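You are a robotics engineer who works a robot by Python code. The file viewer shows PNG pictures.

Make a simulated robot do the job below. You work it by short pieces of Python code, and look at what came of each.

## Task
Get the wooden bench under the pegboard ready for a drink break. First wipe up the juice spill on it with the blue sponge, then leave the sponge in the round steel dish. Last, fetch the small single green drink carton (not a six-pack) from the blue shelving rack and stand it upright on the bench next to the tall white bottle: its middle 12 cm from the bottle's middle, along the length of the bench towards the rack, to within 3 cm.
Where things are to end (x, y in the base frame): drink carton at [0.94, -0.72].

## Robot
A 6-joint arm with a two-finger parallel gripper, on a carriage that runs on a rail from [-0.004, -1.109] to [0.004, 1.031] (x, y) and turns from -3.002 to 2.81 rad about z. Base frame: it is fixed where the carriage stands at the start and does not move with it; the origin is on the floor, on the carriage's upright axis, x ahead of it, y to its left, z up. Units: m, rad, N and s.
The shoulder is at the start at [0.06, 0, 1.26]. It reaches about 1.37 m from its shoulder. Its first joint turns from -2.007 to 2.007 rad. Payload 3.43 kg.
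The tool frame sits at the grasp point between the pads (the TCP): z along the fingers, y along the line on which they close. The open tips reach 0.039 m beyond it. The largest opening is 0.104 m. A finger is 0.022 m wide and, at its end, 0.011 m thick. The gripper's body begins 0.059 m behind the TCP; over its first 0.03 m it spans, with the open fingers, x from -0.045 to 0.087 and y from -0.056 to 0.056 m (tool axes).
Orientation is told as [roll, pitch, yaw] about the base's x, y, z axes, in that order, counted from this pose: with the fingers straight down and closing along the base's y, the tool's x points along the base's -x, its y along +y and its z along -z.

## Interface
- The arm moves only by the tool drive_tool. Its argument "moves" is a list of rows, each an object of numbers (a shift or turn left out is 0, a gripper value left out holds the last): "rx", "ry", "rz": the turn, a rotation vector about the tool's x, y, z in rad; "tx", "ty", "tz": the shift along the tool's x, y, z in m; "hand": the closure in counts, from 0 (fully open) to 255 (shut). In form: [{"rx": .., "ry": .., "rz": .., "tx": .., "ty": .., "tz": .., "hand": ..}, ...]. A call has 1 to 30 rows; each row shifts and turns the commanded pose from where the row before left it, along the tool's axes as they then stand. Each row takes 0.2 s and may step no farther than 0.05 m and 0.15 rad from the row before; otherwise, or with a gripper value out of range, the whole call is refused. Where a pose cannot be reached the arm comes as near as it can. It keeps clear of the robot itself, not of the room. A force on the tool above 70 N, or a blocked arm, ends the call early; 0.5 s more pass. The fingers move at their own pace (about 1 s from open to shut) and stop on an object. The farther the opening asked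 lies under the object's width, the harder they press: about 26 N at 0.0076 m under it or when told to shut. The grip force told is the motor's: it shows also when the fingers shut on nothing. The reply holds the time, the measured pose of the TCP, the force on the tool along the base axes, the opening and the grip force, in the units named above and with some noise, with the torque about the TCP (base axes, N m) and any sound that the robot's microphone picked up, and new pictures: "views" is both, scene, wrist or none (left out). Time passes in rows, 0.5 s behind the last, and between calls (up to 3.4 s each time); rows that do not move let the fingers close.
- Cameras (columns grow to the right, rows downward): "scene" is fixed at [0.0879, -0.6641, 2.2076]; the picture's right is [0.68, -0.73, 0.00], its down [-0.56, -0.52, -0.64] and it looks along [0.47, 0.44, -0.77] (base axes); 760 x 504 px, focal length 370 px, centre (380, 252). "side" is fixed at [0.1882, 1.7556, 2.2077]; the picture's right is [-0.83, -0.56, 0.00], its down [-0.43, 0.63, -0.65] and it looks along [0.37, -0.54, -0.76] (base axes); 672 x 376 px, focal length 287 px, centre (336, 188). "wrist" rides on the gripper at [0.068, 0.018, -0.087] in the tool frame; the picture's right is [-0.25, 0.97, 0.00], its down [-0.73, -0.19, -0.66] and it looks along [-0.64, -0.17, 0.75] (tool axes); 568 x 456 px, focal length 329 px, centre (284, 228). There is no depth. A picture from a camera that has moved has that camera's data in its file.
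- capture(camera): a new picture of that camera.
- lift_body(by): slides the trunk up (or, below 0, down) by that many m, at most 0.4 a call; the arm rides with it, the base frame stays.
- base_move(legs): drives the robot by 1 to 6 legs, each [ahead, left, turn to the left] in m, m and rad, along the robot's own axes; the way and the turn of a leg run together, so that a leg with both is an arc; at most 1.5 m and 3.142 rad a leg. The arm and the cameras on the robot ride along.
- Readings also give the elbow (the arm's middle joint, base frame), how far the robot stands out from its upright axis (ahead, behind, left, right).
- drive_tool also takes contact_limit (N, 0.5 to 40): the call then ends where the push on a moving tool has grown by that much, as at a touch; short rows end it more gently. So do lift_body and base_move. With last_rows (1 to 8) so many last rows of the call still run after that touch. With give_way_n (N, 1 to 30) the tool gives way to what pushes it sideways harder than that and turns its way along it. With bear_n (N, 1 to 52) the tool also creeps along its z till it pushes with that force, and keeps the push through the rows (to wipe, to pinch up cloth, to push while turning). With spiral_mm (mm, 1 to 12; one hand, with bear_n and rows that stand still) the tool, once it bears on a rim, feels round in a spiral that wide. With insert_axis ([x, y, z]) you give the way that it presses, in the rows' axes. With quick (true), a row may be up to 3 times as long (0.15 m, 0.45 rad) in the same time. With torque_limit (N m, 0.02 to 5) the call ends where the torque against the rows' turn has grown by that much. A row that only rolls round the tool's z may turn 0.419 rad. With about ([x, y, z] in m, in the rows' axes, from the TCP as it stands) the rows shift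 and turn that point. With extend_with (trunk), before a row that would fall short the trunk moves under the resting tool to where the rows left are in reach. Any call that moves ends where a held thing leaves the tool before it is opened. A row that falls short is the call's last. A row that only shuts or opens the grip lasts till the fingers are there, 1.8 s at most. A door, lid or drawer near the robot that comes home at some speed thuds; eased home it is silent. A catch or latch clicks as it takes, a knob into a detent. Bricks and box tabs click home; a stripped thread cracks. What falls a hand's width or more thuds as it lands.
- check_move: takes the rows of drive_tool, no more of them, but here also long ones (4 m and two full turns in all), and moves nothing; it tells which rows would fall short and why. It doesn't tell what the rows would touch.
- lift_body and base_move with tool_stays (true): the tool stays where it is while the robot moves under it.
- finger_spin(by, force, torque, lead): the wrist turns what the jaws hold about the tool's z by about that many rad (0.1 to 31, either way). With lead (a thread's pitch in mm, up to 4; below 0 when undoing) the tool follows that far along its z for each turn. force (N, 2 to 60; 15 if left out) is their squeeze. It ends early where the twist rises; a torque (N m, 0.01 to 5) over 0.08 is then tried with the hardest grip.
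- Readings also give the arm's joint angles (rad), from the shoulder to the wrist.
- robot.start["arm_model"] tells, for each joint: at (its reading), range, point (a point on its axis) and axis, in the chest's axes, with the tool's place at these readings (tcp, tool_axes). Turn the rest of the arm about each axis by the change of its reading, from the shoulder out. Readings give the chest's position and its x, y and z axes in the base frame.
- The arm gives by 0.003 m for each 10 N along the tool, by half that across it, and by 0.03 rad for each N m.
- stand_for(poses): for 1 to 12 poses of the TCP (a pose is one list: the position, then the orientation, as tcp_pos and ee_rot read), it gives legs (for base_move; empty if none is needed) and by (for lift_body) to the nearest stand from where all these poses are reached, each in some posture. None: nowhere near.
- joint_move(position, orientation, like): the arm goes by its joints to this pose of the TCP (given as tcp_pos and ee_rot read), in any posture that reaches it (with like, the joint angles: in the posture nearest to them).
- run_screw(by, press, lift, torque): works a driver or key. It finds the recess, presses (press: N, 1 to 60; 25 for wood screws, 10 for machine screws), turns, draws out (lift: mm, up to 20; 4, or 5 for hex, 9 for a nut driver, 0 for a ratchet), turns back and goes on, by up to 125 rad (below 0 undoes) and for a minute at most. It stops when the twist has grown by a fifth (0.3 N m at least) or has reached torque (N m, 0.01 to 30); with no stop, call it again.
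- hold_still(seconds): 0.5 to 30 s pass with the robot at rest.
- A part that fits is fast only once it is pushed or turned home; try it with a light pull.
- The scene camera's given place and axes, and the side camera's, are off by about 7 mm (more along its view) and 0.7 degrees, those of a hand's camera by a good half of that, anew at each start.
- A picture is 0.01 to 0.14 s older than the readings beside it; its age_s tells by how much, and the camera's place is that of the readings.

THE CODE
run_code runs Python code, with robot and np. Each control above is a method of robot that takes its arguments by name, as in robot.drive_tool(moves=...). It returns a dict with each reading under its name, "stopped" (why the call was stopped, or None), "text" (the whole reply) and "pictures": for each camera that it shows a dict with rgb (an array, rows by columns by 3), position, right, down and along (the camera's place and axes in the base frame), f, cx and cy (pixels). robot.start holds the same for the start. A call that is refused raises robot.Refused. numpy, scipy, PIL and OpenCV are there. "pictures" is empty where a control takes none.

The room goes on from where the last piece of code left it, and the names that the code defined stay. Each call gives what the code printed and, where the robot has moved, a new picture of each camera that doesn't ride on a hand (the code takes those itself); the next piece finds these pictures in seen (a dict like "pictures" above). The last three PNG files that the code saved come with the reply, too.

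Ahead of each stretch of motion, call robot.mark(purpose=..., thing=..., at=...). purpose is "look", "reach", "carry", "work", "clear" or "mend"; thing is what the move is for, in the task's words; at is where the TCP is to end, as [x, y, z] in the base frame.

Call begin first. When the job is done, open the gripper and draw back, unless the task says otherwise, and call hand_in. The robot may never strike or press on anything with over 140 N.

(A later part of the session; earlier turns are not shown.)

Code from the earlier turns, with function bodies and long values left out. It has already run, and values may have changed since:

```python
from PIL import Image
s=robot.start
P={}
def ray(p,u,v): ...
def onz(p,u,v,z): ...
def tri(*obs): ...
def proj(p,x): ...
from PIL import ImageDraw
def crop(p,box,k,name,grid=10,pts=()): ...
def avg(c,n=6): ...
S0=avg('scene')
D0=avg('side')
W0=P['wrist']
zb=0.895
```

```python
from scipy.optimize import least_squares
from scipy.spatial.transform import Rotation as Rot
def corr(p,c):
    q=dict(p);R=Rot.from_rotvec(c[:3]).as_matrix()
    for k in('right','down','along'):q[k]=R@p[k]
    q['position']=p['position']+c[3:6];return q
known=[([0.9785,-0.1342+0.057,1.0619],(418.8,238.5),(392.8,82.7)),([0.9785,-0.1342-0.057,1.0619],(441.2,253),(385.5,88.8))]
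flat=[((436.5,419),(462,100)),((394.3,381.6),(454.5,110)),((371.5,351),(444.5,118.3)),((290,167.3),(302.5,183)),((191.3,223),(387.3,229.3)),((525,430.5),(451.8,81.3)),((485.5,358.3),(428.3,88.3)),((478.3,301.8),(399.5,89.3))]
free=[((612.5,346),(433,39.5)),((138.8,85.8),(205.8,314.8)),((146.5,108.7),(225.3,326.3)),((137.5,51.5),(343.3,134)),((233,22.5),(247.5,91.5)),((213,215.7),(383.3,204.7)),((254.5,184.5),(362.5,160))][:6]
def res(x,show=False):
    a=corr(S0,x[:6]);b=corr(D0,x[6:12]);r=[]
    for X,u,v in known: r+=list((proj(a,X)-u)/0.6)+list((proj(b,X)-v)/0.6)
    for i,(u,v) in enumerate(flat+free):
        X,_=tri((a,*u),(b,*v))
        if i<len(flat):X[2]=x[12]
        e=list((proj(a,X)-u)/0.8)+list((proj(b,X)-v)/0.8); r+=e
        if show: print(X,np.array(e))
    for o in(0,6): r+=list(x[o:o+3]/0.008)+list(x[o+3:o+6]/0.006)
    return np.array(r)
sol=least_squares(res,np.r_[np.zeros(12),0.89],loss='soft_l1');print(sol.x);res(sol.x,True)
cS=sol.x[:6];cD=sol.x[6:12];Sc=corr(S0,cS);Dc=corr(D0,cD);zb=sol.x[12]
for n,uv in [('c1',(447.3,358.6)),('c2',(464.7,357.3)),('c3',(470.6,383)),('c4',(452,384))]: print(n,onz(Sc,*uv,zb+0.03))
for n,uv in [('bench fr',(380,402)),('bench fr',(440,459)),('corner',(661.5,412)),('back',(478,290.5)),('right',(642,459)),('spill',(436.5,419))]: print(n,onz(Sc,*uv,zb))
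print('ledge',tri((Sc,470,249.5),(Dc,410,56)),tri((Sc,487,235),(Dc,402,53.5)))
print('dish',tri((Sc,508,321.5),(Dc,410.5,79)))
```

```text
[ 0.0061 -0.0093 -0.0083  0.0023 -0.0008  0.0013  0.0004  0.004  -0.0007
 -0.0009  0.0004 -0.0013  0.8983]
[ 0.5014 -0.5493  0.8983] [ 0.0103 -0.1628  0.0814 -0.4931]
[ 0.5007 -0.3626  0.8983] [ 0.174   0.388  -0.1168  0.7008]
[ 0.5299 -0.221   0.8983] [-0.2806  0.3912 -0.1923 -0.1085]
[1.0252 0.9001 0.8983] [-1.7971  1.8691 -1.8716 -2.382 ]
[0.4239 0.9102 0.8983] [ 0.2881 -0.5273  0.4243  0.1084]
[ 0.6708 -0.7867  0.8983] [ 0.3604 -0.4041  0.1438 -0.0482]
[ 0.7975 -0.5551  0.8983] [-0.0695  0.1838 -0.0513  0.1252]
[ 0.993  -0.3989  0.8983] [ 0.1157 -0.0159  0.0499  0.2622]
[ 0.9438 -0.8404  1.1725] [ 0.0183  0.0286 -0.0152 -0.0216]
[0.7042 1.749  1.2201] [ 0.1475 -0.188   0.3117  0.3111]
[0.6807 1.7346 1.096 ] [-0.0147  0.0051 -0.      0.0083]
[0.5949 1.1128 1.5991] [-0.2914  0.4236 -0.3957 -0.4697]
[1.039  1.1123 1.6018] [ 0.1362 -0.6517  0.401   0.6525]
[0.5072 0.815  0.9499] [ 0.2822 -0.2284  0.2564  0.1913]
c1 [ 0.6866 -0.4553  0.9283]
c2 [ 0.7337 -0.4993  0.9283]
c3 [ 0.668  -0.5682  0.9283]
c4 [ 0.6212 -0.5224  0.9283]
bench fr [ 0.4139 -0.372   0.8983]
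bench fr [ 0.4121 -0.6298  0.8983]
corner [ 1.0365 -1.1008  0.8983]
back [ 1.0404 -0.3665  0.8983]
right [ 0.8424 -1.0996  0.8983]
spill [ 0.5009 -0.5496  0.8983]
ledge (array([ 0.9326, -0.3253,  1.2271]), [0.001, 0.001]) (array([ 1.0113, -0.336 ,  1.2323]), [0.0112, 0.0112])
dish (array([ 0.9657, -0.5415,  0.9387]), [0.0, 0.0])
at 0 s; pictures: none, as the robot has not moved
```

```python
from scipy.spatial.transform import Slerp
from scipy.interpolate import CubicSpline, PchipInterpolator
R0=np.diag([-1.,1,-1])
def RM(rpy): return Rot.from_euler('xyz',rpy).as_matrix()@R0
def RPY(R): return Rot.from_matrix(R@R0.T).as_euler('xyz')
def Rd(pitch,yaw,roll=0): return RM(np.radians([roll,pitch,yaw]))
cur={'p':np.array(s['tcp_pos']),'R':RM(s['ee_rot'])}
def sync(r): cur['p']=np.array(r['tcp_pos']);cur['R']=RM(r['ee_rot'])
def torows(poses,hands=None,start=None):
    p,R=start or (cur['p'],cur['R']);rows=[]
    for i,(q,Q) in enumerate(poses):
        t=R.T@(q-p);w=Rot.from_matrix(R.T@Q).as_rotvec()
        row=dict(zip(['tx','ty','tz','rx','ry','rz'],map(float,np.r_[t,w])))
        if hands is not None and hands[i] is not None: row['hand']=int(round(hands[i]))
        rows.append(row);p,R=q,Q
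    return rows
def path(wps,v=0.04,w=0.12,start=None,ease=2.0,nmin=2):
    """smooth path through waypoints, eased at both ends; v,w = top step per row"""
    wps=[start or (cur['p'],cur['R'])]+[(np.array(a,float),b) for a,b in wps]
    ps=np.array([a for a,b in wps]);Rs=Rot.from_matrix([b for a,b in wps])
    seg=[max(np.linalg.norm(ps[i+1]-ps[i])/v,(Rs[i].inv()*Rs[i+1]).magnitude()/w,1e-3) for i in range(len(ps)-1)]
    k=np.r_[0,np.cumsum(seg)]
    f=PchipInterpolator(k,ps);g=Slerp(k,Rs)
    u=np.linspace(0,k[-1],600);pp=f(u);rr=g(np.clip(u,0,k[-1]))
    ds=np.maximum(np.linalg.norm(np.diff(pp,axis=0),axis=1)/v,(rr[:-1].inv()*rr[1:]).magnitude()/w)+1e-9
    S=np.r_[0,np.cumsum(ds)];L=S[-1]
    n=nmin
    while True:
        sp=np.minimum(1,np.minimum(np.arange(1,n+1),np.arange(n,0,-1))/(ease+1))
        if sp.sum()>=L:break
        n+=1
    ss=np.cumsum(sp)/sp.sum()*L;uu=np.clip(np.interp(ss,S,u),0,k[-1])
    return [(f(x),g(x).as_matrix()) for x in uu]
def show(r):
    print({k:r.get(k) for k in['stopped','clock','tcp_pos','ee_rot','ft_force','moment','width','finger_force','joint angles','elbow','chest position','robot x, y, heading']})
    for l in r['text'].split('\n'):
        if 'sound' in l.lower() or 'short' in l.lower() or 'heard' in l.lower(): print('!!',l)
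def go(poses,hands=None,**kw):
    r=robot.drive_tool(moves=torows(poses,hands),**kw)
    if r['stopped'] or 'bear_n' in kw: sync(r)
    else: cur['p'],cur['R']=np.array(poses[-1][0]),poses[-1][1]
    show(r);print('cmd',cur['p'],np.degrees(RPY(cur['R'])));return r
def save(p,name,k=2,pts=()):
    crop(p,(0,0,p['rgb'].shape[1],p['rgb'].shape[0]),k,name,50,pts)
zb=0.898
sp_c=np.array([0.677,-0.511]);sp_yaw=46.
Rg=Rd(-30,sp_yaw);fw=np.array([np.cos(np.radians(sp_yaw)),np.sin(np.radians(sp_yaw))])
G=np.r_[sp_c-0.015*fw,zb+0.048];pre=G-0.10*Rg[:,2]
pl=path([([0.86,-0.20,1.10],Rd(-8,11)),(pre,Rg)],v=0.045)
print(len(pl),pre)
for a,b in pl:print(a,np.degrees(RPY(b)))
chk=pl+[(G,Rg),(G+[0,0,0.04],Rg),(np.array([0.485,-0.45,G[2]]),Rd(-30,0)),(np.array([0.485,-0.65,G[2]]),Rd(-30,0)),(np.array([0.95,-0.54,1.02]),Rd(-30,0)),(np.array([0.95,-0.54,0.95]),Rd(-30,0))]
print(robot.check_move(moves=torows(chk))['text'])
```

```text
15 [ 0.6318 -0.5578  1.0326]
[ 0.965  -0.14    1.1009] [ 0.0722 -0.7806  1.1441]
[ 0.9382 -0.1522  1.1008] [ 0.1664 -2.4555  3.4247]
[ 0.8992 -0.1727  1.1005] [ 0.1811 -5.0243  6.9207]
[ 0.8628 -0.1977  1.1   ] [ 0.0225 -7.7612 10.6705]
[ 0.8298 -0.2269  1.0987] [  0.632  -10.2091  14.4523]
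[ 0.7986 -0.258   1.0957] [  1.1593 -12.5984  18.131 ]
[ 0.7693 -0.2906  1.0912] [  1.5254 -14.9596  21.7388]
[ 0.7422 -0.3249  1.0853] [  1.7365 -17.2847  25.2919]
[ 0.7173 -0.3607  1.0784] [  1.7974 -19.5655  28.8031]
[ 0.6949 -0.3979  1.0705] [  1.7125 -21.7932  32.2826]
[ 0.675  -0.4363  1.0619] [  1.4858 -23.959   35.7377]
[ 0.6579 -0.4759  1.0526] [  1.1215 -26.0542  39.1737]
[ 0.6435 -0.5164  1.0428] [  0.6244 -28.0703  42.5938]
[ 0.6354 -0.5439  1.036 ] [  0.2219 -29.3668  44.8661]
[ 0.6318 -0.5578  1.0326] [  0. -30.  46.]
would fall short: row 6, 7, 8, 9, 10, 11, 12, 13, 14, 15, 16, 17, 18, 19, 20, 21 (row 6: the arm would meet the robot's body; short by 0.007 m and 0.017 rad; no clear posture reaches the last pose from here; with extend_with the robot looks for a place from which the rows are in reach)
at 0 s; pictures: scene, side
```

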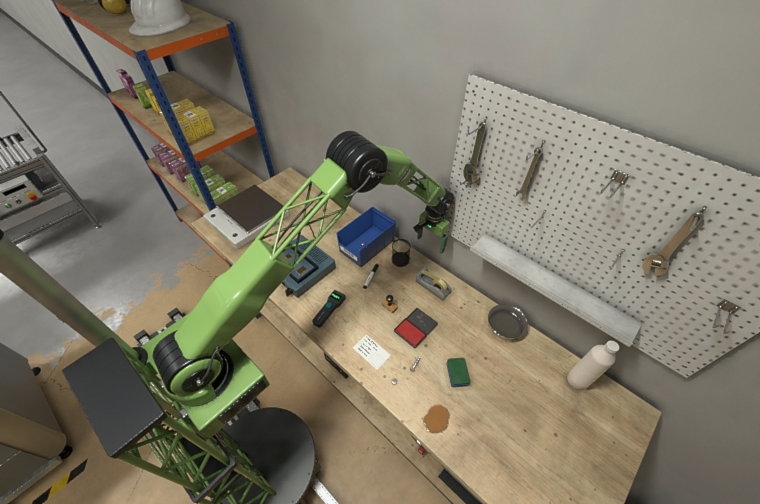

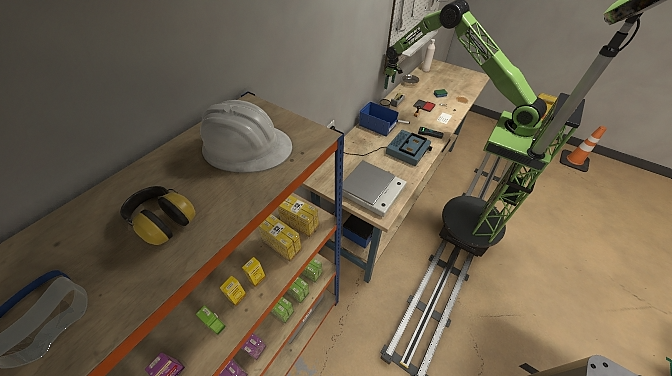

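```python
am=s['arm_model'];IDX=[0,1,3,4,5,6]
def fk(q,chest=np.array([0,0,1.2595]),allp=False):
    R=np.eye(3);t=np.zeros(3);pts=[]
    for j,i in enumerate(IDX):
        a=np.array(am['axis'][i]);a/=np.linalg.norm(a);p=np.array(am['point'][i])
        pts.append(R@p+t+chest)
        Q=Rot.from_rotvec(a*(q[j]-am['at'][i])).as_matrix()
        t=t+R@(p-Q@p);R=R@Q
    out=(R@np.array(am['tcp'])+t+chest,R@np.array(am['tool_axes']).T)
    return out+(pts,) if allp else out
q0=np.array(am['at'])[IDX]
def ik(p,R,q=q0,chest=np.array([0,0,1.2595])):
    def f(x):
        a,b=fk(x,chest);return np.r_[a-p,0.3*Rot.from_matrix(b@R.T).as_rotvec()]
    so=least_squares(f,q);return so.x,np.linalg.norm(so.fun)
q=q0
for a,b in chk:
    q,e=ik(a,b,q);print(a,q,round(e,4))
def cm(poses): return robot.check_move(moves=torows(poses))['text']
for p,R in [([0.8,-0.134,1.1],Rd(0,0)),([0.68,-0.134,1.1],Rd(0,0)),([0.9,-0.5,1.1],Rd(0,0)),([0.677,-0.51,1.0],Rd(0,0)),([0.677,-0.51,1.0],Rd(0,46)),([0.5,-0.55,0.95],Rd(0,0))]:
    print(p,cm([(np.array(p),R)]))
print(robot.stand_for(poses=[list(a)+list(RPY(b)) for a,b in chk[-7:]]))
```

```text
[ 0.965  -0.14    1.1009] [ 0.1542  0.9277  1.5104  0.0057  0.6902 -0.1786] 0.0
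[ 0.9382 -0.1522  1.1008] [ 0.1745  0.8966  1.5974  0.0224  0.6066 -0.2525] 0.0
[ 0.8992 -0.1727  1.1005] [ 0.2108  0.8567  1.7146  0.0671  0.4892 -0.3896] 0.0
[ 0.8628 -0.1977  1.1   ] [ 0.2564  0.8253  1.814   0.156   0.384  -0.5839] 0.0
[ 0.8298 -0.2269  1.0987] [ 0.3145  0.8056  1.8864  0.3369  0.3215 -0.8809] 0.0
[ 0.7986 -0.258   1.0957] [ 0.3784  0.7948  1.9426  0.571   0.2912 -1.2364] 0.0
[ 0.7693 -0.2906  1.0912] [ 0.4469  0.792   1.9828  0.8014  0.2935 -1.5926] 0.0
[ 0.7422 -0.3249  1.0853] [ 0.5184  0.7968  2.0065  0.968   0.3219 -1.8875] 0.0
[ 0.7173 -0.3607  1.0784] [ 0.5911  0.8084  2.0132  1.055   0.3665 -2.1029] 0.0
[ 0.6949 -0.3979  1.0705] [ 0.6627  0.826   2.0029  1.0782  0.4201 -2.2518] 0.0
[ 0.675  -0.4363  1.0619] [ 0.7315  0.8491  1.9759  1.0588  0.4794 -2.3528] 0.0
[ 0.6579 -0.4759  1.0526] [ 0.7957  0.877   1.9327  1.0143  0.5435 -2.4209] 0.0
[ 0.6435 -0.5164  1.0428] [ 0.8541  0.9095  1.8742  0.9572  0.6125 -2.4669] 0.0
[ 0.6354 -0.5439  1.036 ] [ 0.8895  0.9335  1.827   0.9164  0.6616 -2.4891] 0.0
[ 0.6318 -0.5578  1.0326] [ 0.9062  0.9463  1.801   0.896   0.687  -2.4983] 0.0
[ 0.6666 -0.5218  0.946 ] [ 0.8443  1.0563  1.7916  1.0481  0.613  -2.616 ] 0.0
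[ 0.6666 -0.5218  0.986 ] [ 0.8443  1.0032  1.8051  1.0011  0.6336 -2.5581] 0.0
[ 0.485 -0.45   0.946] [ 0.9558  1.0042  2.3599  2.4287  0.6745 -3.4342] 0.0
[ 0.485 -0.65   0.946] [ 1.1159  1.0207  1.979   1.7792  0.477  -2.8612] 0.0
[ 0.95 -0.54  1.02] [ 0.6038  1.0853  1.3953  0.9414  0.3588 -1.4482] 0.0
[ 0.95 -0.54  0.95] [ 0.6038  1.1656  1.3746  1.0831  0.3272 -1.5986] 0.0
[0.8, -0.134, 1.1] every row is in reach
[0.68, -0.134, 1.1] every row is in reach
[0.9, -0.5, 1.1] would fall short: row 1 (row 1: the arm would meet the robot's body; short by 0.164 m and 0.0 rad; no clear posture reaches the last pose from here; with extend_with the robot looks for a place from which the rows are in reach)
[0.677, -0.51, 1.0] would fall short: row 1 (row 1: the arm would meet the robot's body; short by 0.272 m and 0.0 rad; no clear posture reaches the last pose from here; with extend_with the robot looks for a place from which the rows are in reach)
[0.677, -0.51, 1.0] would fall short: row 1 (row 1: the arm would meet the robot's body; short by 0.272 m and 0.436 rad; no clear posture reaches the last pose from here; with extend_with the robot looks for a place from which the rows are in reach)
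[0.5, -0.55, 0.95] would fall short: row 1 (row 1: the arm would meet the robot's body; short by 0.412 m and 0.0 rad; no clear posture reaches the last pose from here; with extend_with the robot looks for a place from which the rows are in reach)
{'stopped': None, 'text': 'legs: [[0.0003, 0.0713, 0.0], [0.0, 0.0, 0.524]]\nby: 0.0', 'legs': [[0.0003, 0.0713, 0.0], [0.0, 0.0, 0.524]], 'by': 0.0, 'pictures': {}}
at 0 s; pictures: scene, side
```

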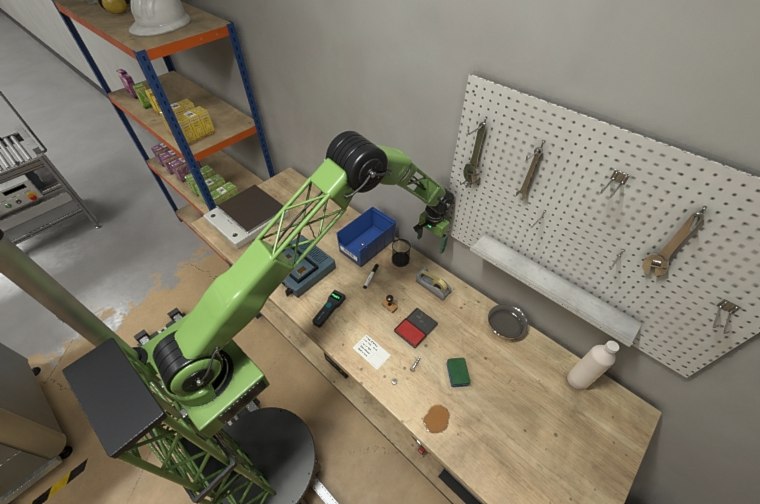

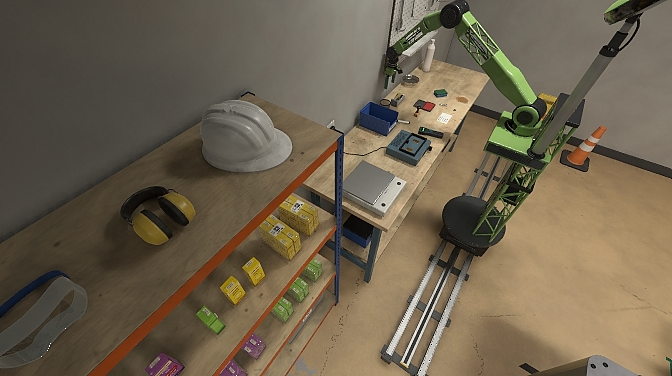

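```python
def polar(az,r,z,pitch=0,dy=0): return (np.array([0.06+r*np.cos(az),r*np.sin(az),z]),Rd(pitch,np.degrees(az)+dy))
for r_,z_ in [(0.9,1.1),(0.6,1.0),(0.45,1.0),(1.05,1.0)]:
  for sg in (1,-1):
    ps=[polar(-0.144,r_,z_)]+[polar(sg*a,r_,z_) for a in np.arange(0.1,1.95,0.1)]
    print(r_,z_,sg,cm(ps)[:260])
```

```text
0.9 1.1 1 would fall short: row 5, 6, 7, 8, 9, 10, 11, 12, 13, 14, 15, 16, 17, 18, 19, 20 (row 5: the arm would meet the robot's body; short by 0.027 m and 0.035 rad; no clear posture reaches the last pose from here; it does with the tool turned by [0.227, 0.471, 0.0] r
0.9 1.1 -1 would fall short: row 5, 6, 7, 8, 9, 10, 11, 12, 13, 14, 15, 16, 17, 18, 19, 20 (row 5: the arm would meet the robot's body; short by 0.027 m and 0.035 rad; no clear posture reaches the last pose from here; it does with the tool turned by [-0.227, 0.471, 0.0] 
0.6 1.0 1 would fall short: row 5, 6, 7, 8, 9, 10, 11, 12, 13, 14, 15, 16, 17, 18, 19, 20 (row 5: the arm would meet the robot's body; short by 0.02 m and 0.035 rad; no clear posture reaches the last pose from here; it does with the tool turned by [-0.087, 0.244, 0.0] r
0.6 1.0 -1 would fall short: row 5, 6, 7, 8, 9, 10, 11, 12, 13, 14, 15, 16, 17, 18, 19, 20 (row 5: the arm would meet the robot's body; short by 0.018 m and 0.035 rad; no clear posture reaches the last pose from here; it does with the tool turned by [0.087, 0.244, 0.0] r
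0.45 1.0 1 would fall short: row 1, 2, 3, 4, 5, 6, 7, 8, 9, 10, 11, 12, 13, 14, 15, 16, 17, 18, 19, 20 (row 1: joint 3 at its end (1 is at the shoulder); short by 0.02 m and 0.0 rad; no clear posture reaches the last pose from here; it does with the tool turned by [-0.47
0.45 1.0 -1 would fall short: row 1, 2, 3, 4, 5, 6, 7, 8, 9, 10, 11, 12, 13, 14, 15, 16, 17, 18, 19, 20 (row 1: joint 3 at its end (1 is at the shoulder); short by 0.02 m and 0.0 rad; the last pose is in reach with the trunk moved by -0.2 m; with extend_with the robot loo
1.05 1.0 1 would fall short: row 5, 6, 7, 8, 9, 10, 11, 12, 13, 14, 15, 16, 17, 18, 19, 20 (row 5: the arm would meet the robot's body; short by 0.033 m and 0.035 rad; no clear posture reaches the last pose from here; with extend_with the robot looks for a place from whi
1.05 1.0 -1 would fall short: row 5, 6, 7, 8, 9, 10, 11, 12, 13, 14, 15, 16, 17, 18, 19, 20 (row 5: the arm would meet the robot's body; short by 0.031 m and 0.035 rad; no clear posture reaches the last pose from here; with extend_with the robot looks for a place from whi
at 0 s; pictures: scene, side
```

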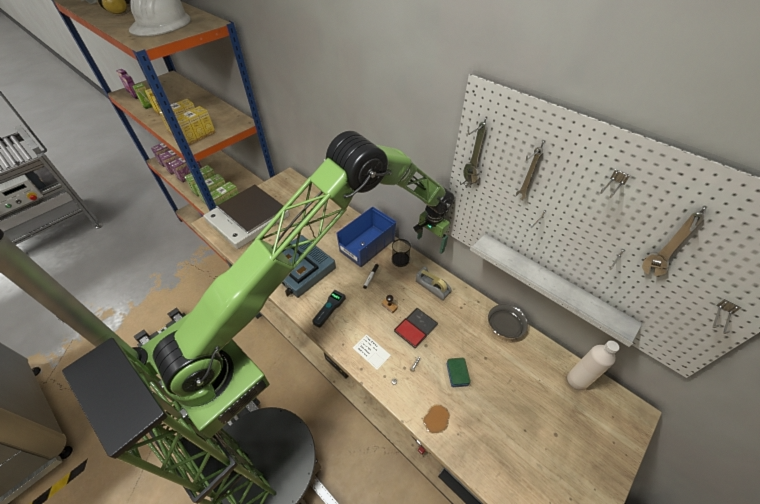

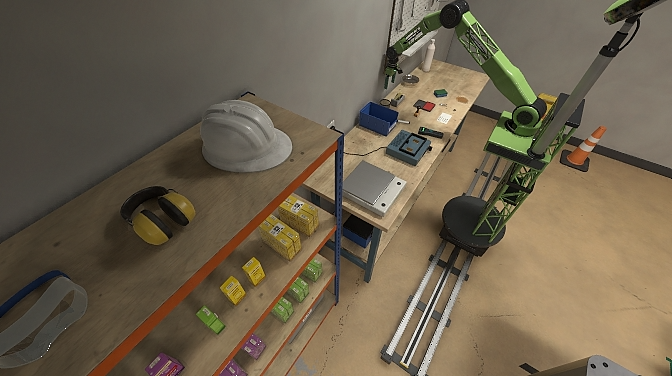

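```python
def Rz(a): return Rot.from_rotvec([0,0,a]).as_matrix()
def iks(p,R,q,st):
    y,h,zc=st;Z=Rz(h)
    return ik(Z.T@(np.array(p)-[0,y,0]),Z.T@R,q,np.array([0,0,zc]))
def sim(poses,q,st,every=1):
    for i,(a,b) in enumerate(poses):
        q,e=iks(a,b,q,st)
        if i%every==0 or i==len(poses)-1: print(np.array(a),np.degrees(RPY(b)).round(0),q.round(2),round(e,4))
    return q
ax=np.array(am['axis'][1]);az0=-0.14416
R1=Rot.from_rotvec(-np.radians(32)*ax).as_matrix()@cur['R']
p1=np.array([0.06+0.70*np.cos(az0),0.70*np.sin(az0),1.10])
pl1=path([(p1,R1)],v=0.045)
q=sim(pl1,q0,(0,0,1.2595));print(cm(pl1))
h=-0.72;st=(0,h,1.2595)
a0=(Rz(h)@p1,Rz(h)@R1);print(a0[0],np.degrees(RPY(a0[1])))
pl2=path([(pre,Rg)],start=a0,w=0.14)
q=sim(pl2+[(G,Rg)],q,st)
Rw=Rd(-30,0)
pl3=path([(G+[0,0,0.04],Rg),([0.485,-0.46,0.97],Rw),([0.485,-0.46,0.945],Rw),([0.485,-0.65,0.945],Rw),([0.485,-0.6,1.0],Rw),([0.95,-0.54,1.01],Rw),([0.95,-0.54,0.95],Rw)],start=(G,Rg))
q=sim(pl3,q,st,2)
```

```text
[ 0.966  -0.1323  1.1008] [-0. -2.  0.] [ 0.14  0.92  1.52 -0.    0.67 -0.14] 0.0
[ 0.9409 -0.1286  1.1007] [-1. -5.  0.] [ 0.14  0.89  1.63 -0.    0.53 -0.14] 0.0
[ 0.9032 -0.123   1.1006] [ -2. -10.   0.] [ 0.14  0.84  1.78 -0.    0.34 -0.14] 0.0
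[ 0.8656 -0.1174  1.1005] [ -2. -16.   0.] [ 0.14  0.8   1.93 -0.    0.14 -0.14] 0.0
[ 0.828  -0.1118  1.1003] [ -3. -21.   1.] [ 0.14  0.77  2.06  0.   -0.06 -0.14] 0.0
[ 0.7904 -0.1062  1.1002] [ -4. -26.   1.] [ 0.14  0.75  2.19  0.   -0.26 -0.14] 0.0
[ 0.7653 -0.1024  1.1001] [ -5. -30.   1.] [ 0.14  0.74  2.27  0.   -0.4  -0.14] 0.0
[ 0.7527 -0.1006  1.1   ] [ -5. -32.   1.] [ 0.14  0.74  2.31  0.   -0.47 -0.14] 0.0
every row is in reach
[ 0.4996 -0.5719  1.1   ] [ -5.1279 -31.5714 -39.8048]
[ 0.5033 -0.5716  1.0981] [ -5. -31. -37.] [ 0.15  0.75  2.31 -0.06 -0.47 -0.13] 0.0
[ 0.5106 -0.5708  1.0944] [ -5. -31. -33.] [ 0.15  0.75  2.29 -0.17 -0.46 -0.11] 0.0
[ 0.5216 -0.5696  1.0888] [ -5. -31. -25.] [ 0.16  0.77  2.27 -0.35 -0.44 -0.06] 0.0
[ 0.5327 -0.5684  1.0832] [ -4. -31. -18.] [ 0.17  0.78  2.24 -0.53 -0.43 -0.01] 0.0
[ 0.5437 -0.5672  1.0775] [ -4. -30. -11.] [ 0.17  0.79  2.21 -0.73 -0.42  0.07] 0.0
[ 0.5547 -0.566   1.0719] [ -3. -30.  -4.] [ 0.18  0.81  2.18 -0.94 -0.42  0.15] 0.0
[ 0.5657 -0.5649  1.0663] [ -3. -30.   3.] [ 0.18  0.82  2.14 -1.15 -0.43  0.25] 0.0
[ 0.5767 -0.5637  1.0607] [ -2. -30.  10.] [ 0.18  0.84  2.1  -1.36 -0.44  0.34] 0.0
[ 0.5878 -0.5625  1.0551] [ -2. -30.  18.] [ 0.18  0.85  2.05 -1.56 -0.47  0.43] 0.0
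[ 0.5988 -0.5613  1.0495] [ -1. -30.  25.] [ 0.17  0.87  2.01 -1.74 -0.5   0.5 ] 0.0
[ 0.6098 -0.5601  1.0438] [ -1. -30.  32.] [ 0.16  0.89  1.96 -1.91 -0.55  0.55] 0.0
[ 0.6208 -0.5589  1.0382] [ -0. -30.  39.] [ 0.15  0.91  1.91 -2.05 -0.6   0.59] 0.0
[ 0.6282 -0.5582  1.0345] [ -0. -30.  44.] [ 0.14  0.93  1.87 -2.14 -0.63  0.6 ] 0.0
[ 0.6318 -0.5578  1.0326] [  0. -30.  46.] [ 0.14  0.93  1.85 -2.18 -0.65  0.61] 0.0
[ 0.6666 -0.5218  0.946 ] [  0. -30.  46.] [ 0.08  1.05  1.84 -2.01 -0.58  0.48] 0.0
[ 0.6666 -0.5218  0.959 ] [  0. -30.  46.] [ 0.08  1.03  1.84 -2.03 -0.59  0.5 ] 0.0
[ 0.6565 -0.5184  0.9858] [ -0. -30.  39.] [ 0.08  0.98  1.9  -1.92 -0.56  0.5 ] 0.0
[ 0.5938 -0.497   0.9838] [ -0. -30.  26.] [ 0.12  0.95  2.1  -1.46 -0.51  0.19] 0.0
[ 0.521  -0.4723  0.979 ] [  0. -30.  13.] [ 0.17  0.94  2.29 -0.98 -0.57 -0.16] 0.0
[ 0.485  -0.46    0.9682] [  0. -30.   0.] [ 0.18  0.97  2.4  -0.67 -0.69 -0.28] 0.0
[ 0.485  -0.5152  0.945 ] [  0. -30.   0.] [ 0.24  1.    2.3  -0.78 -0.63 -0.22] 0.0
[ 0.485  -0.5934  0.945 ] [  0. -30.   0.] [ 0.31  1.    2.15 -1.01 -0.53 -0.03] 0.0
[ 0.485  -0.6362  0.9617] [  0. -30.   0.] [ 0.34  0.98  2.08 -1.19 -0.49  0.15] 0.0
[ 0.5046 -0.586   1.0028] [  0. -30.   0.] [ 0.28  0.91  2.16 -1.1  -0.49  0.11] 0.0
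[ 0.581  -0.5699  1.0058] [  0. -30.   0.] [ 0.17  0.92  2.09 -1.1  -0.45  0.23] 0.0
[ 0.6586 -0.5604  1.0073] [  0. -30.   0.] [ 0.08  0.93  1.99 -1.16 -0.4   0.41] 0.0
[ 0.7366 -0.5533  1.0084] [  0. -30.   0.] [ 0.    0.96  1.87 -1.31 -0.35  0.64] 0.0
[ 0.8146 -0.5476  1.0092] [  0. -30.   0.] [-0.07  1.    1.72 -1.54 -0.31  0.96] 0.0
[ 0.8927 -0.5429  1.0097] [  0. -30.   0.] [-0.12  1.04  1.56 -1.88 -0.3   1.36] 0.0
[ 0.95   -0.54    0.9891] [  0. -30.   0.] [-0.16  1.11  1.42 -2.09 -0.31  1.62] 0.0
[ 0.95 -0.54  0.95] [  0. -30.   0.] [-0.16  1.16  1.4  -2.   -0.3   1.52] 0.0
at 0 s; pictures: scene, side
```

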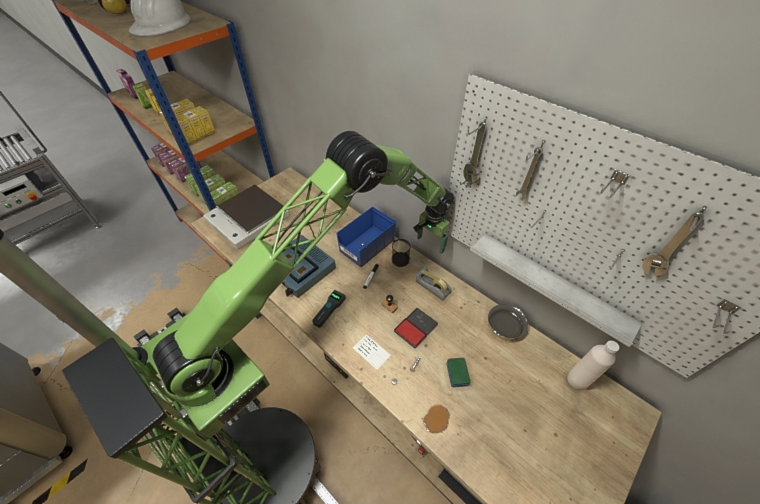

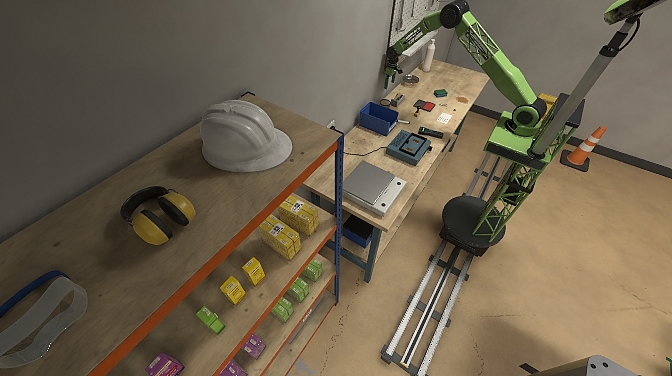

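```python
robot.mark(purpose='reach',thing='blue sponge',at=[float(x) for x in G])
p1=np.array([0.06+0.73*np.cos(az0),0.73*np.sin(az0),1.09])
pl1=path([(p1,R1)],v=0.045)
r=go(pl1)
if not r['stopped'] and r['joint angles'][5]<0:
    r=robot.base_move(legs=[[0,0,-0.80]]);sync(r);show(r);print(r['text'])
```

```text
{'stopped': None, 'clock': 1.9, 'tcp_pos': [0.782, -0.1028, 1.0907], 'ee_rot': [-0.091, -0.55, 0.026], 'ft_force': [0.0, 0.6, -0.4], 'moment': [0.03, 0.0, 0.02], 'width': 0.104, 'finger_force': 0.1, 'joint angles': [0.14, 0.77, 0.0, 2.25, 0.009, -0.436, -0.147], 'elbow': [0.567, -0.0709, 1.7238], 'chest position': [-0.0, -0.0002, 1.2595], 'robot x, y, heading': [-0.0002, 0.0004, 0.004]}
cmd [ 0.7824 -0.1049  1.09  ] [ -5.1279 -31.5714   1.4482]
{'stopped': None, 'clock': 4.2, 'tcp_pos': [0.4751, -0.6288, 1.0897], 'ee_rot': [-0.088, -0.548, -0.767], 'ft_force': [-0.4, 0.6, -1.0], 'moment': [0.01, -0.02, 0.02], 'width': 0.104, 'finger_force': 0.1, 'joint angles': [0.14, 0.77, 0.0, 2.248, 0.002, -0.433, -0.143], 'elbow': [0.3474, -0.4576, 1.7223], 'chest position': [-0.0002, -0.0004, 1.2595], 'robot x, y, heading': [-0.0002, -0.0017, -0.795]}
clock: 4.2
tcp_pos: [0.4751, -0.6288, 1.0897]
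ee_rot: [-0.088, -0.548, -0.767]
ft_force: [-0.4, 0.6, -1.0]
moment: [0.01, -0.02, 0.02]
width: 0.104
finger_force: 0.1
joint angles: [0.14, 0.77, 0.0, 2.248, 0.002, -0.433, -0.143]
elbow: [0.3474, -0.4576, 1.7223]
trunk travel left (down, up): [-0.875, 0.115]
robot x, y, heading: [-0.0002, -0.0017, -0.795]
stands out: [1.047, 0.991, 0.983, 1.038]
chest position: [-0.0002, -0.0004, 1.2595]
chest axes: [[0.7009, -0.7133, 0.0], [0.7133, 0.7009, 0.0002], [-0.0001, -0.0002, 1.0]]
at 4 s; pictures: scene, side
```

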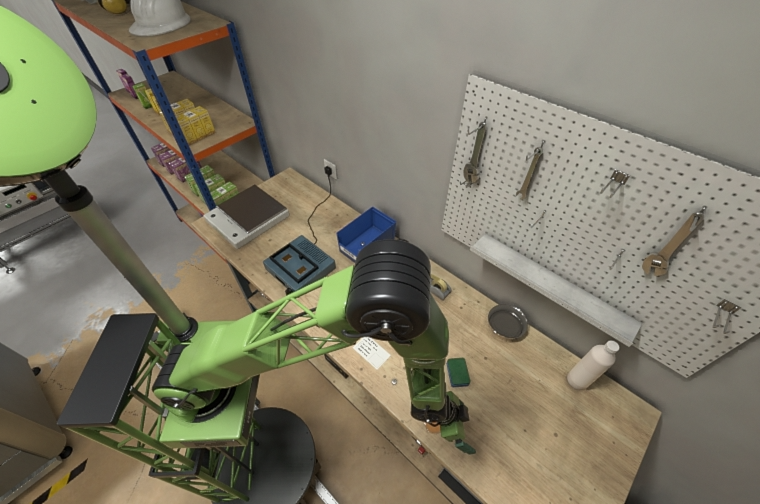

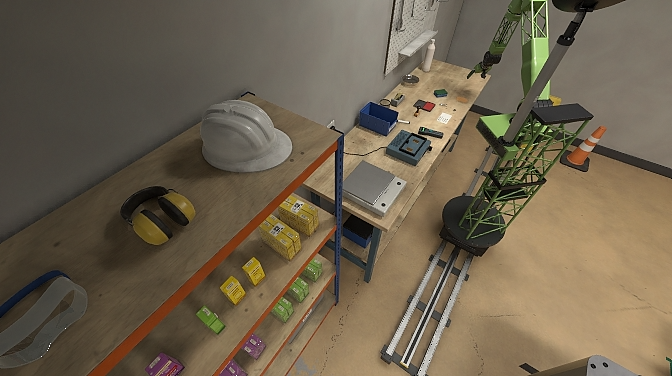

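```python
Wa=avg('wrist',3);save(Wa,'a.png')
pl2=path([(pre,Rg)],w=0.14)
t=cm(pl2+[(G,Rg)]);print(t)
if 'every row' in t:
    r=go(pl2)
    Wb=avg('wrist',4)
    cs=[(0.6866,-0.4553),(0.7337,-0.4993),(0.668,-0.5682),(0.6212,-0.5224)]
    save(Wb,'b.png',pts=[proj(Wb,[*c,zb+0.03]) for c in cs])
```

```text
every row is in reach
{'stopped': None, 'clock': 8.0, 'tcp_pos': [0.6322, -0.5607, 1.0323], 'ee_rot': [0.001, -0.522, 0.796], 'ft_force': [0.0, -0.7, -0.6], 'moment': [0.0, 0.02, 0.01], 'width': 0.104, 'finger_force': 0.1, 'joint angles': [0.061, 0.935, 0.0, 1.85, -2.175, -0.646, 0.62], 'elbow': [0.4258, -0.4834, 1.6295], 'chest position': [-0.0002, -0.0003, 1.2595], 'robot x, y, heading': [-0.0002, -0.0017, -0.793]}
cmd [ 0.6318 -0.5578  1.0326] [ -0. -30.  46.]
at 8 s; pictures: scene, side, a.png, b.png
```

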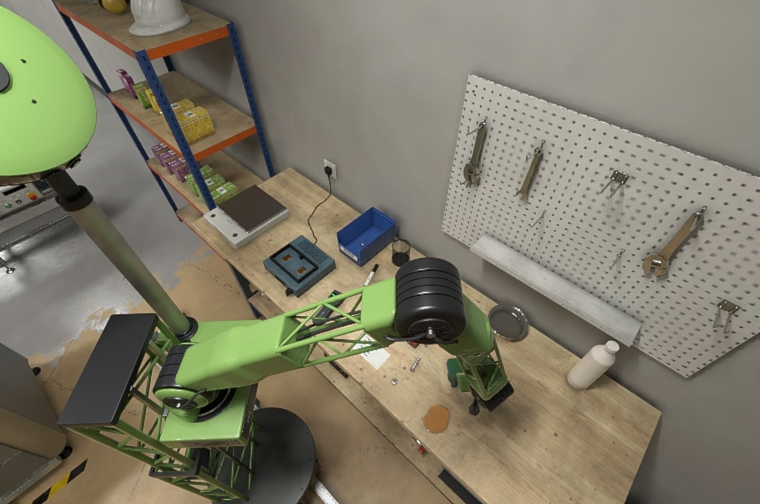

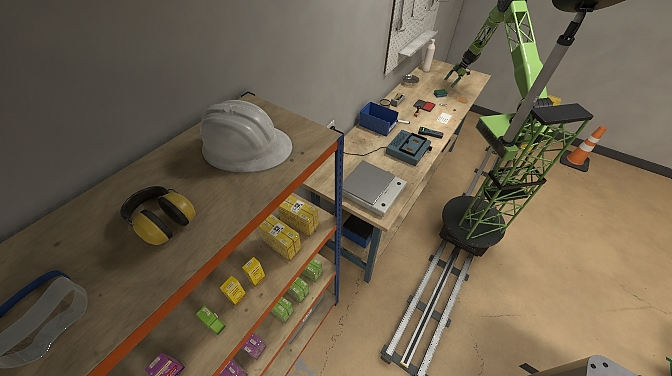

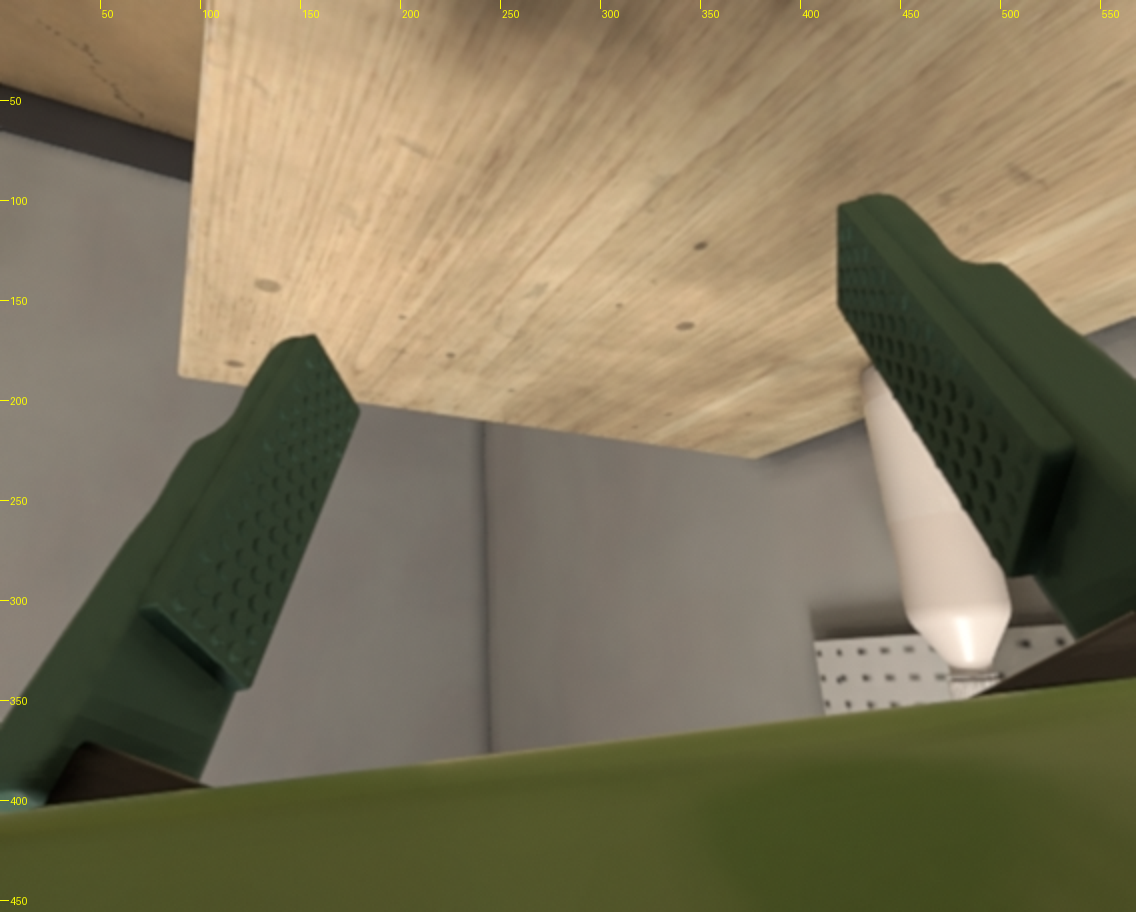

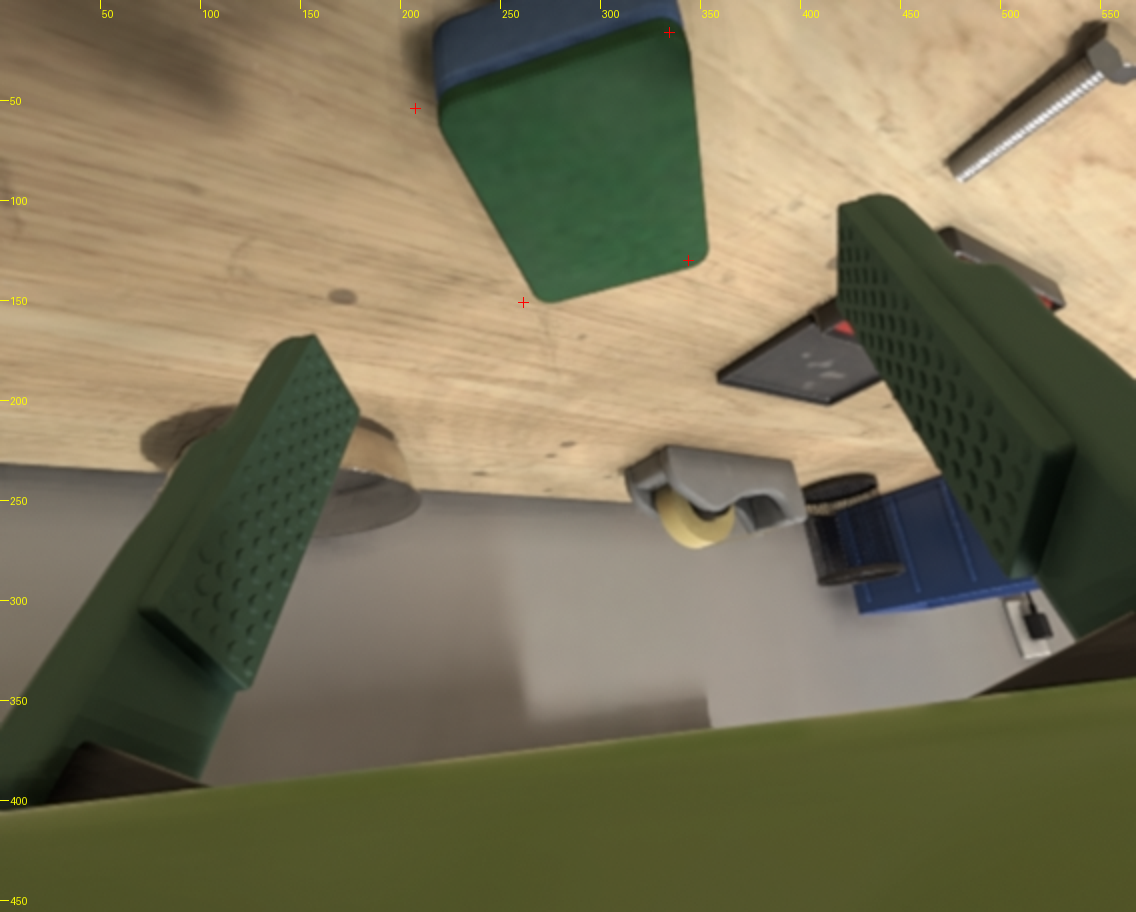

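```python
r=robot.capture(camera='wrist');show(r) if 'tcp_pos' in r else None
def tf(p,pose): # camera in tool frame
    P_,R=pose;q=dict(p);q['position']=R.T@(p['position']-P_)
    for k in('right','down','along'):q[k]=R.T@p[k]
    return q
Wt=tf(W0,(np.array(s['tcp_pos']),RM(s['ee_rot'])))
print({k:v for k,v in Wt.items() if k!='rgb'})
for X,uv in [([0.011,-0.052,0.039],(157.5,167.5)),([-0.011,-0.052,0.039],(180,205.5)),([0.011,0.052,0.039],(419,103)),([-0.011,0.052,0.039],(419,152.5))]:
    print(proj(Wt,X),uv)
print('knot',tri((Wb,171.3,148.3),(Sc,485.5,358.3)))
print('knot',tri((Wa,350,122.7),(Sc,525,430.5)))
print('knot',tri((Wa,342.5,163),(Sc,555.7,434.7)))
print('knot',tri((Wb,284,222),(Sc,461.2,307.8),(W0,6.5,79.5)),tri((Wb,284,222),(W0,6.5,79.5)))
print('knot',tri((Wb,239.5,236.5),(Sc,478.3,301.8),(W0,16.5,142.5)))
print('bolt tip',tri((Wb,477,85),(Sc,419.3,357.3)))
print('corner',tri((Wa,378,229),(Sc,661.5,412)))
for zt in (0.926,0.93):
    c=np.array([onz(Wb,*uv,zt) for uv in [(216,55),(343,11),(355,129.5),(270,153)]]);print(c,c.mean(0))
    print([ (round(np.linalg.norm(c[i]-c[i-1]),4),round(np.degrees(np.arctan2(*(c[i]-c[i-1])[1::-1])),1)) for i in range(4)])
crop(Wb,(190,0,380,170),6,'a.png',20)
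```

```text
{'position': array([ 0.067 ,  0.0191, -0.0881]), 'right': array([-0.2525,  0.9676, -0.0022]), 'down': array([-0.7279, -0.1913, -0.6583]), 'along': array([-0.6375, -0.1646,  0.7527]), 'f': 329.1, 'cx': 284.0, 'cy': 228.0, 'age_s': 0.053}
[157.6488 160.5206] (157.5, 167.5)
[180.5639 200.0913] (180, 205.5)
[403.3922  99.3704] (419, 103)
[404.4907 149.9062] (419, 152.5)
knot (array([ 0.7964, -0.5533,  0.8999]), [0.002, 0.002])
knot (array([ 0.6727, -0.7857,  0.8951]), [0.0023, 0.0023])
knot (array([ 0.7288, -0.8659,  0.8968]), [0.0027, 0.0027])
knot (array([ 0.9283, -0.3577,  0.8969]), [0.0081, 0.0073, 0.0104]) (array([ 0.9322, -0.353 ,  0.9   ]), [0.0079, 0.0079])
knot (array([ 0.988 , -0.3967,  0.9015]), [0.0024, 0.0035, 0.0014])
bolt tip (array([ 0.6261, -0.3725,  0.9081]), [0.0035, 0.0035])
corner (array([ 1.0412, -1.098 ,  0.898 ]), [0.005, 0.005])
[[ 0.6682 -0.5635  0.926 ]
 [ 0.6183 -0.5192  0.926 ]
 [ 0.6846 -0.4457  0.926 ]
 [ 0.7362 -0.4903  0.926 ]] [ 0.6768 -0.5047  0.926 ]
[(np.float64(0.0999), np.float64(-132.9)), (np.float64(0.0667), np.float64(138.4)), (np.float64(0.099), np.float64(47.9)), (np.float64(0.0682), np.float64(-40.8))]
[[ 0.665  -0.565   0.93  ]
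 [ 0.6164 -0.5219  0.93  ]
 [ 0.6809 -0.4505  0.93  ]
 [ 0.7311 -0.4938  0.93  ]] [ 0.6734 -0.5078  0.93  ]
[(np.float64(0.0972), np.float64(-132.9)), (np.float64(0.0649), np.float64(138.4)), (np.float64(0.0963), np.float64(47.9)), (np.float64(0.0663), np.float64(-40.8))]
at 8 s; pictures: a.png
```

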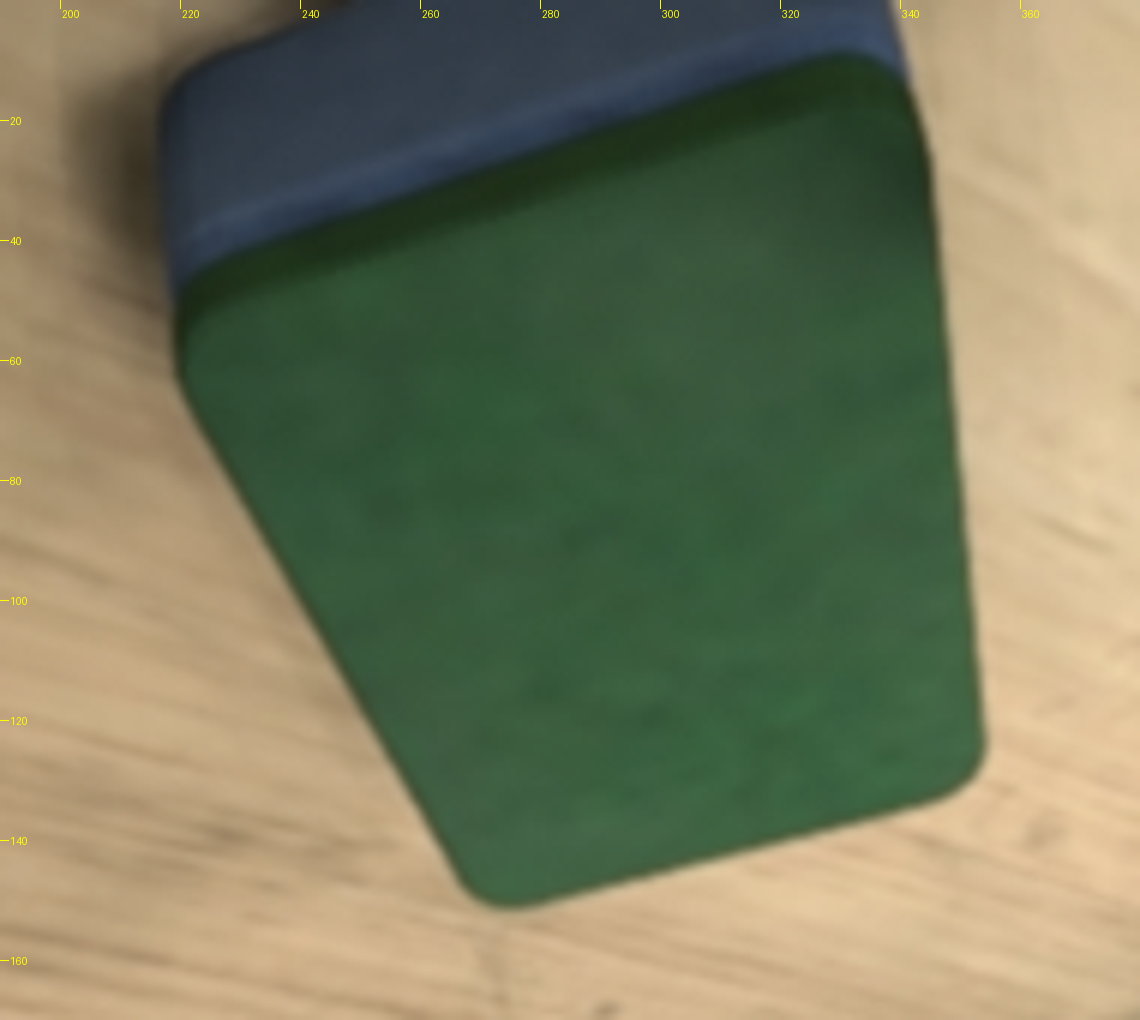

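```python
cur['p']=np.array([0.6322,-0.5607,1.0323]);cur['R']=RM([0.001,-0.522,0.796])
sp_c=np.array([0.676,-0.5095]);sp_yaw=47.5
Rg=Rd(-30,sp_yaw);fw=np.array([np.cos(np.radians(sp_yaw)),np.sin(np.radians(sp_yaw))])
G=np.r_[sp_c-0.015*fw,zb+0.048]
robot.mark(purpose='reach',thing='blue sponge',at=[float(x) for x in G])
pl=path([(G,Rg)],v=0.028)
r=go(pl+[pl[-1]],hands=[30]*len(pl)+[120])
Wc=avg('wrist',3);save(Wc,'a.png')
```

```text
{'stopped': None, 'clock': 10.2, 'tcp_pos': [0.6668, -0.5185, 0.9446], 'ee_rot': [-0.004, -0.527, 0.832], 'ft_force': [0.8, 0.2, 0.6], 'moment': [0.0, 0.02, 0.02], 'width': 0.0559, 'finger_force': 3.4, 'joint angles': [-0.003, 1.047, 0.0, 1.838, -2.018, -0.59, 0.466], 'elbow': [0.4823, -0.4828, 1.5635], 'chest position': [-0.0001, -0.0002, 1.2595], 'robot x, y, heading': [-0.0002, -0.0017, -0.793]}
cmd [ 0.6659 -0.5206  0.946 ] [  0.  -30.   47.5]
at 10 s; pictures: scene, side, a.png
```

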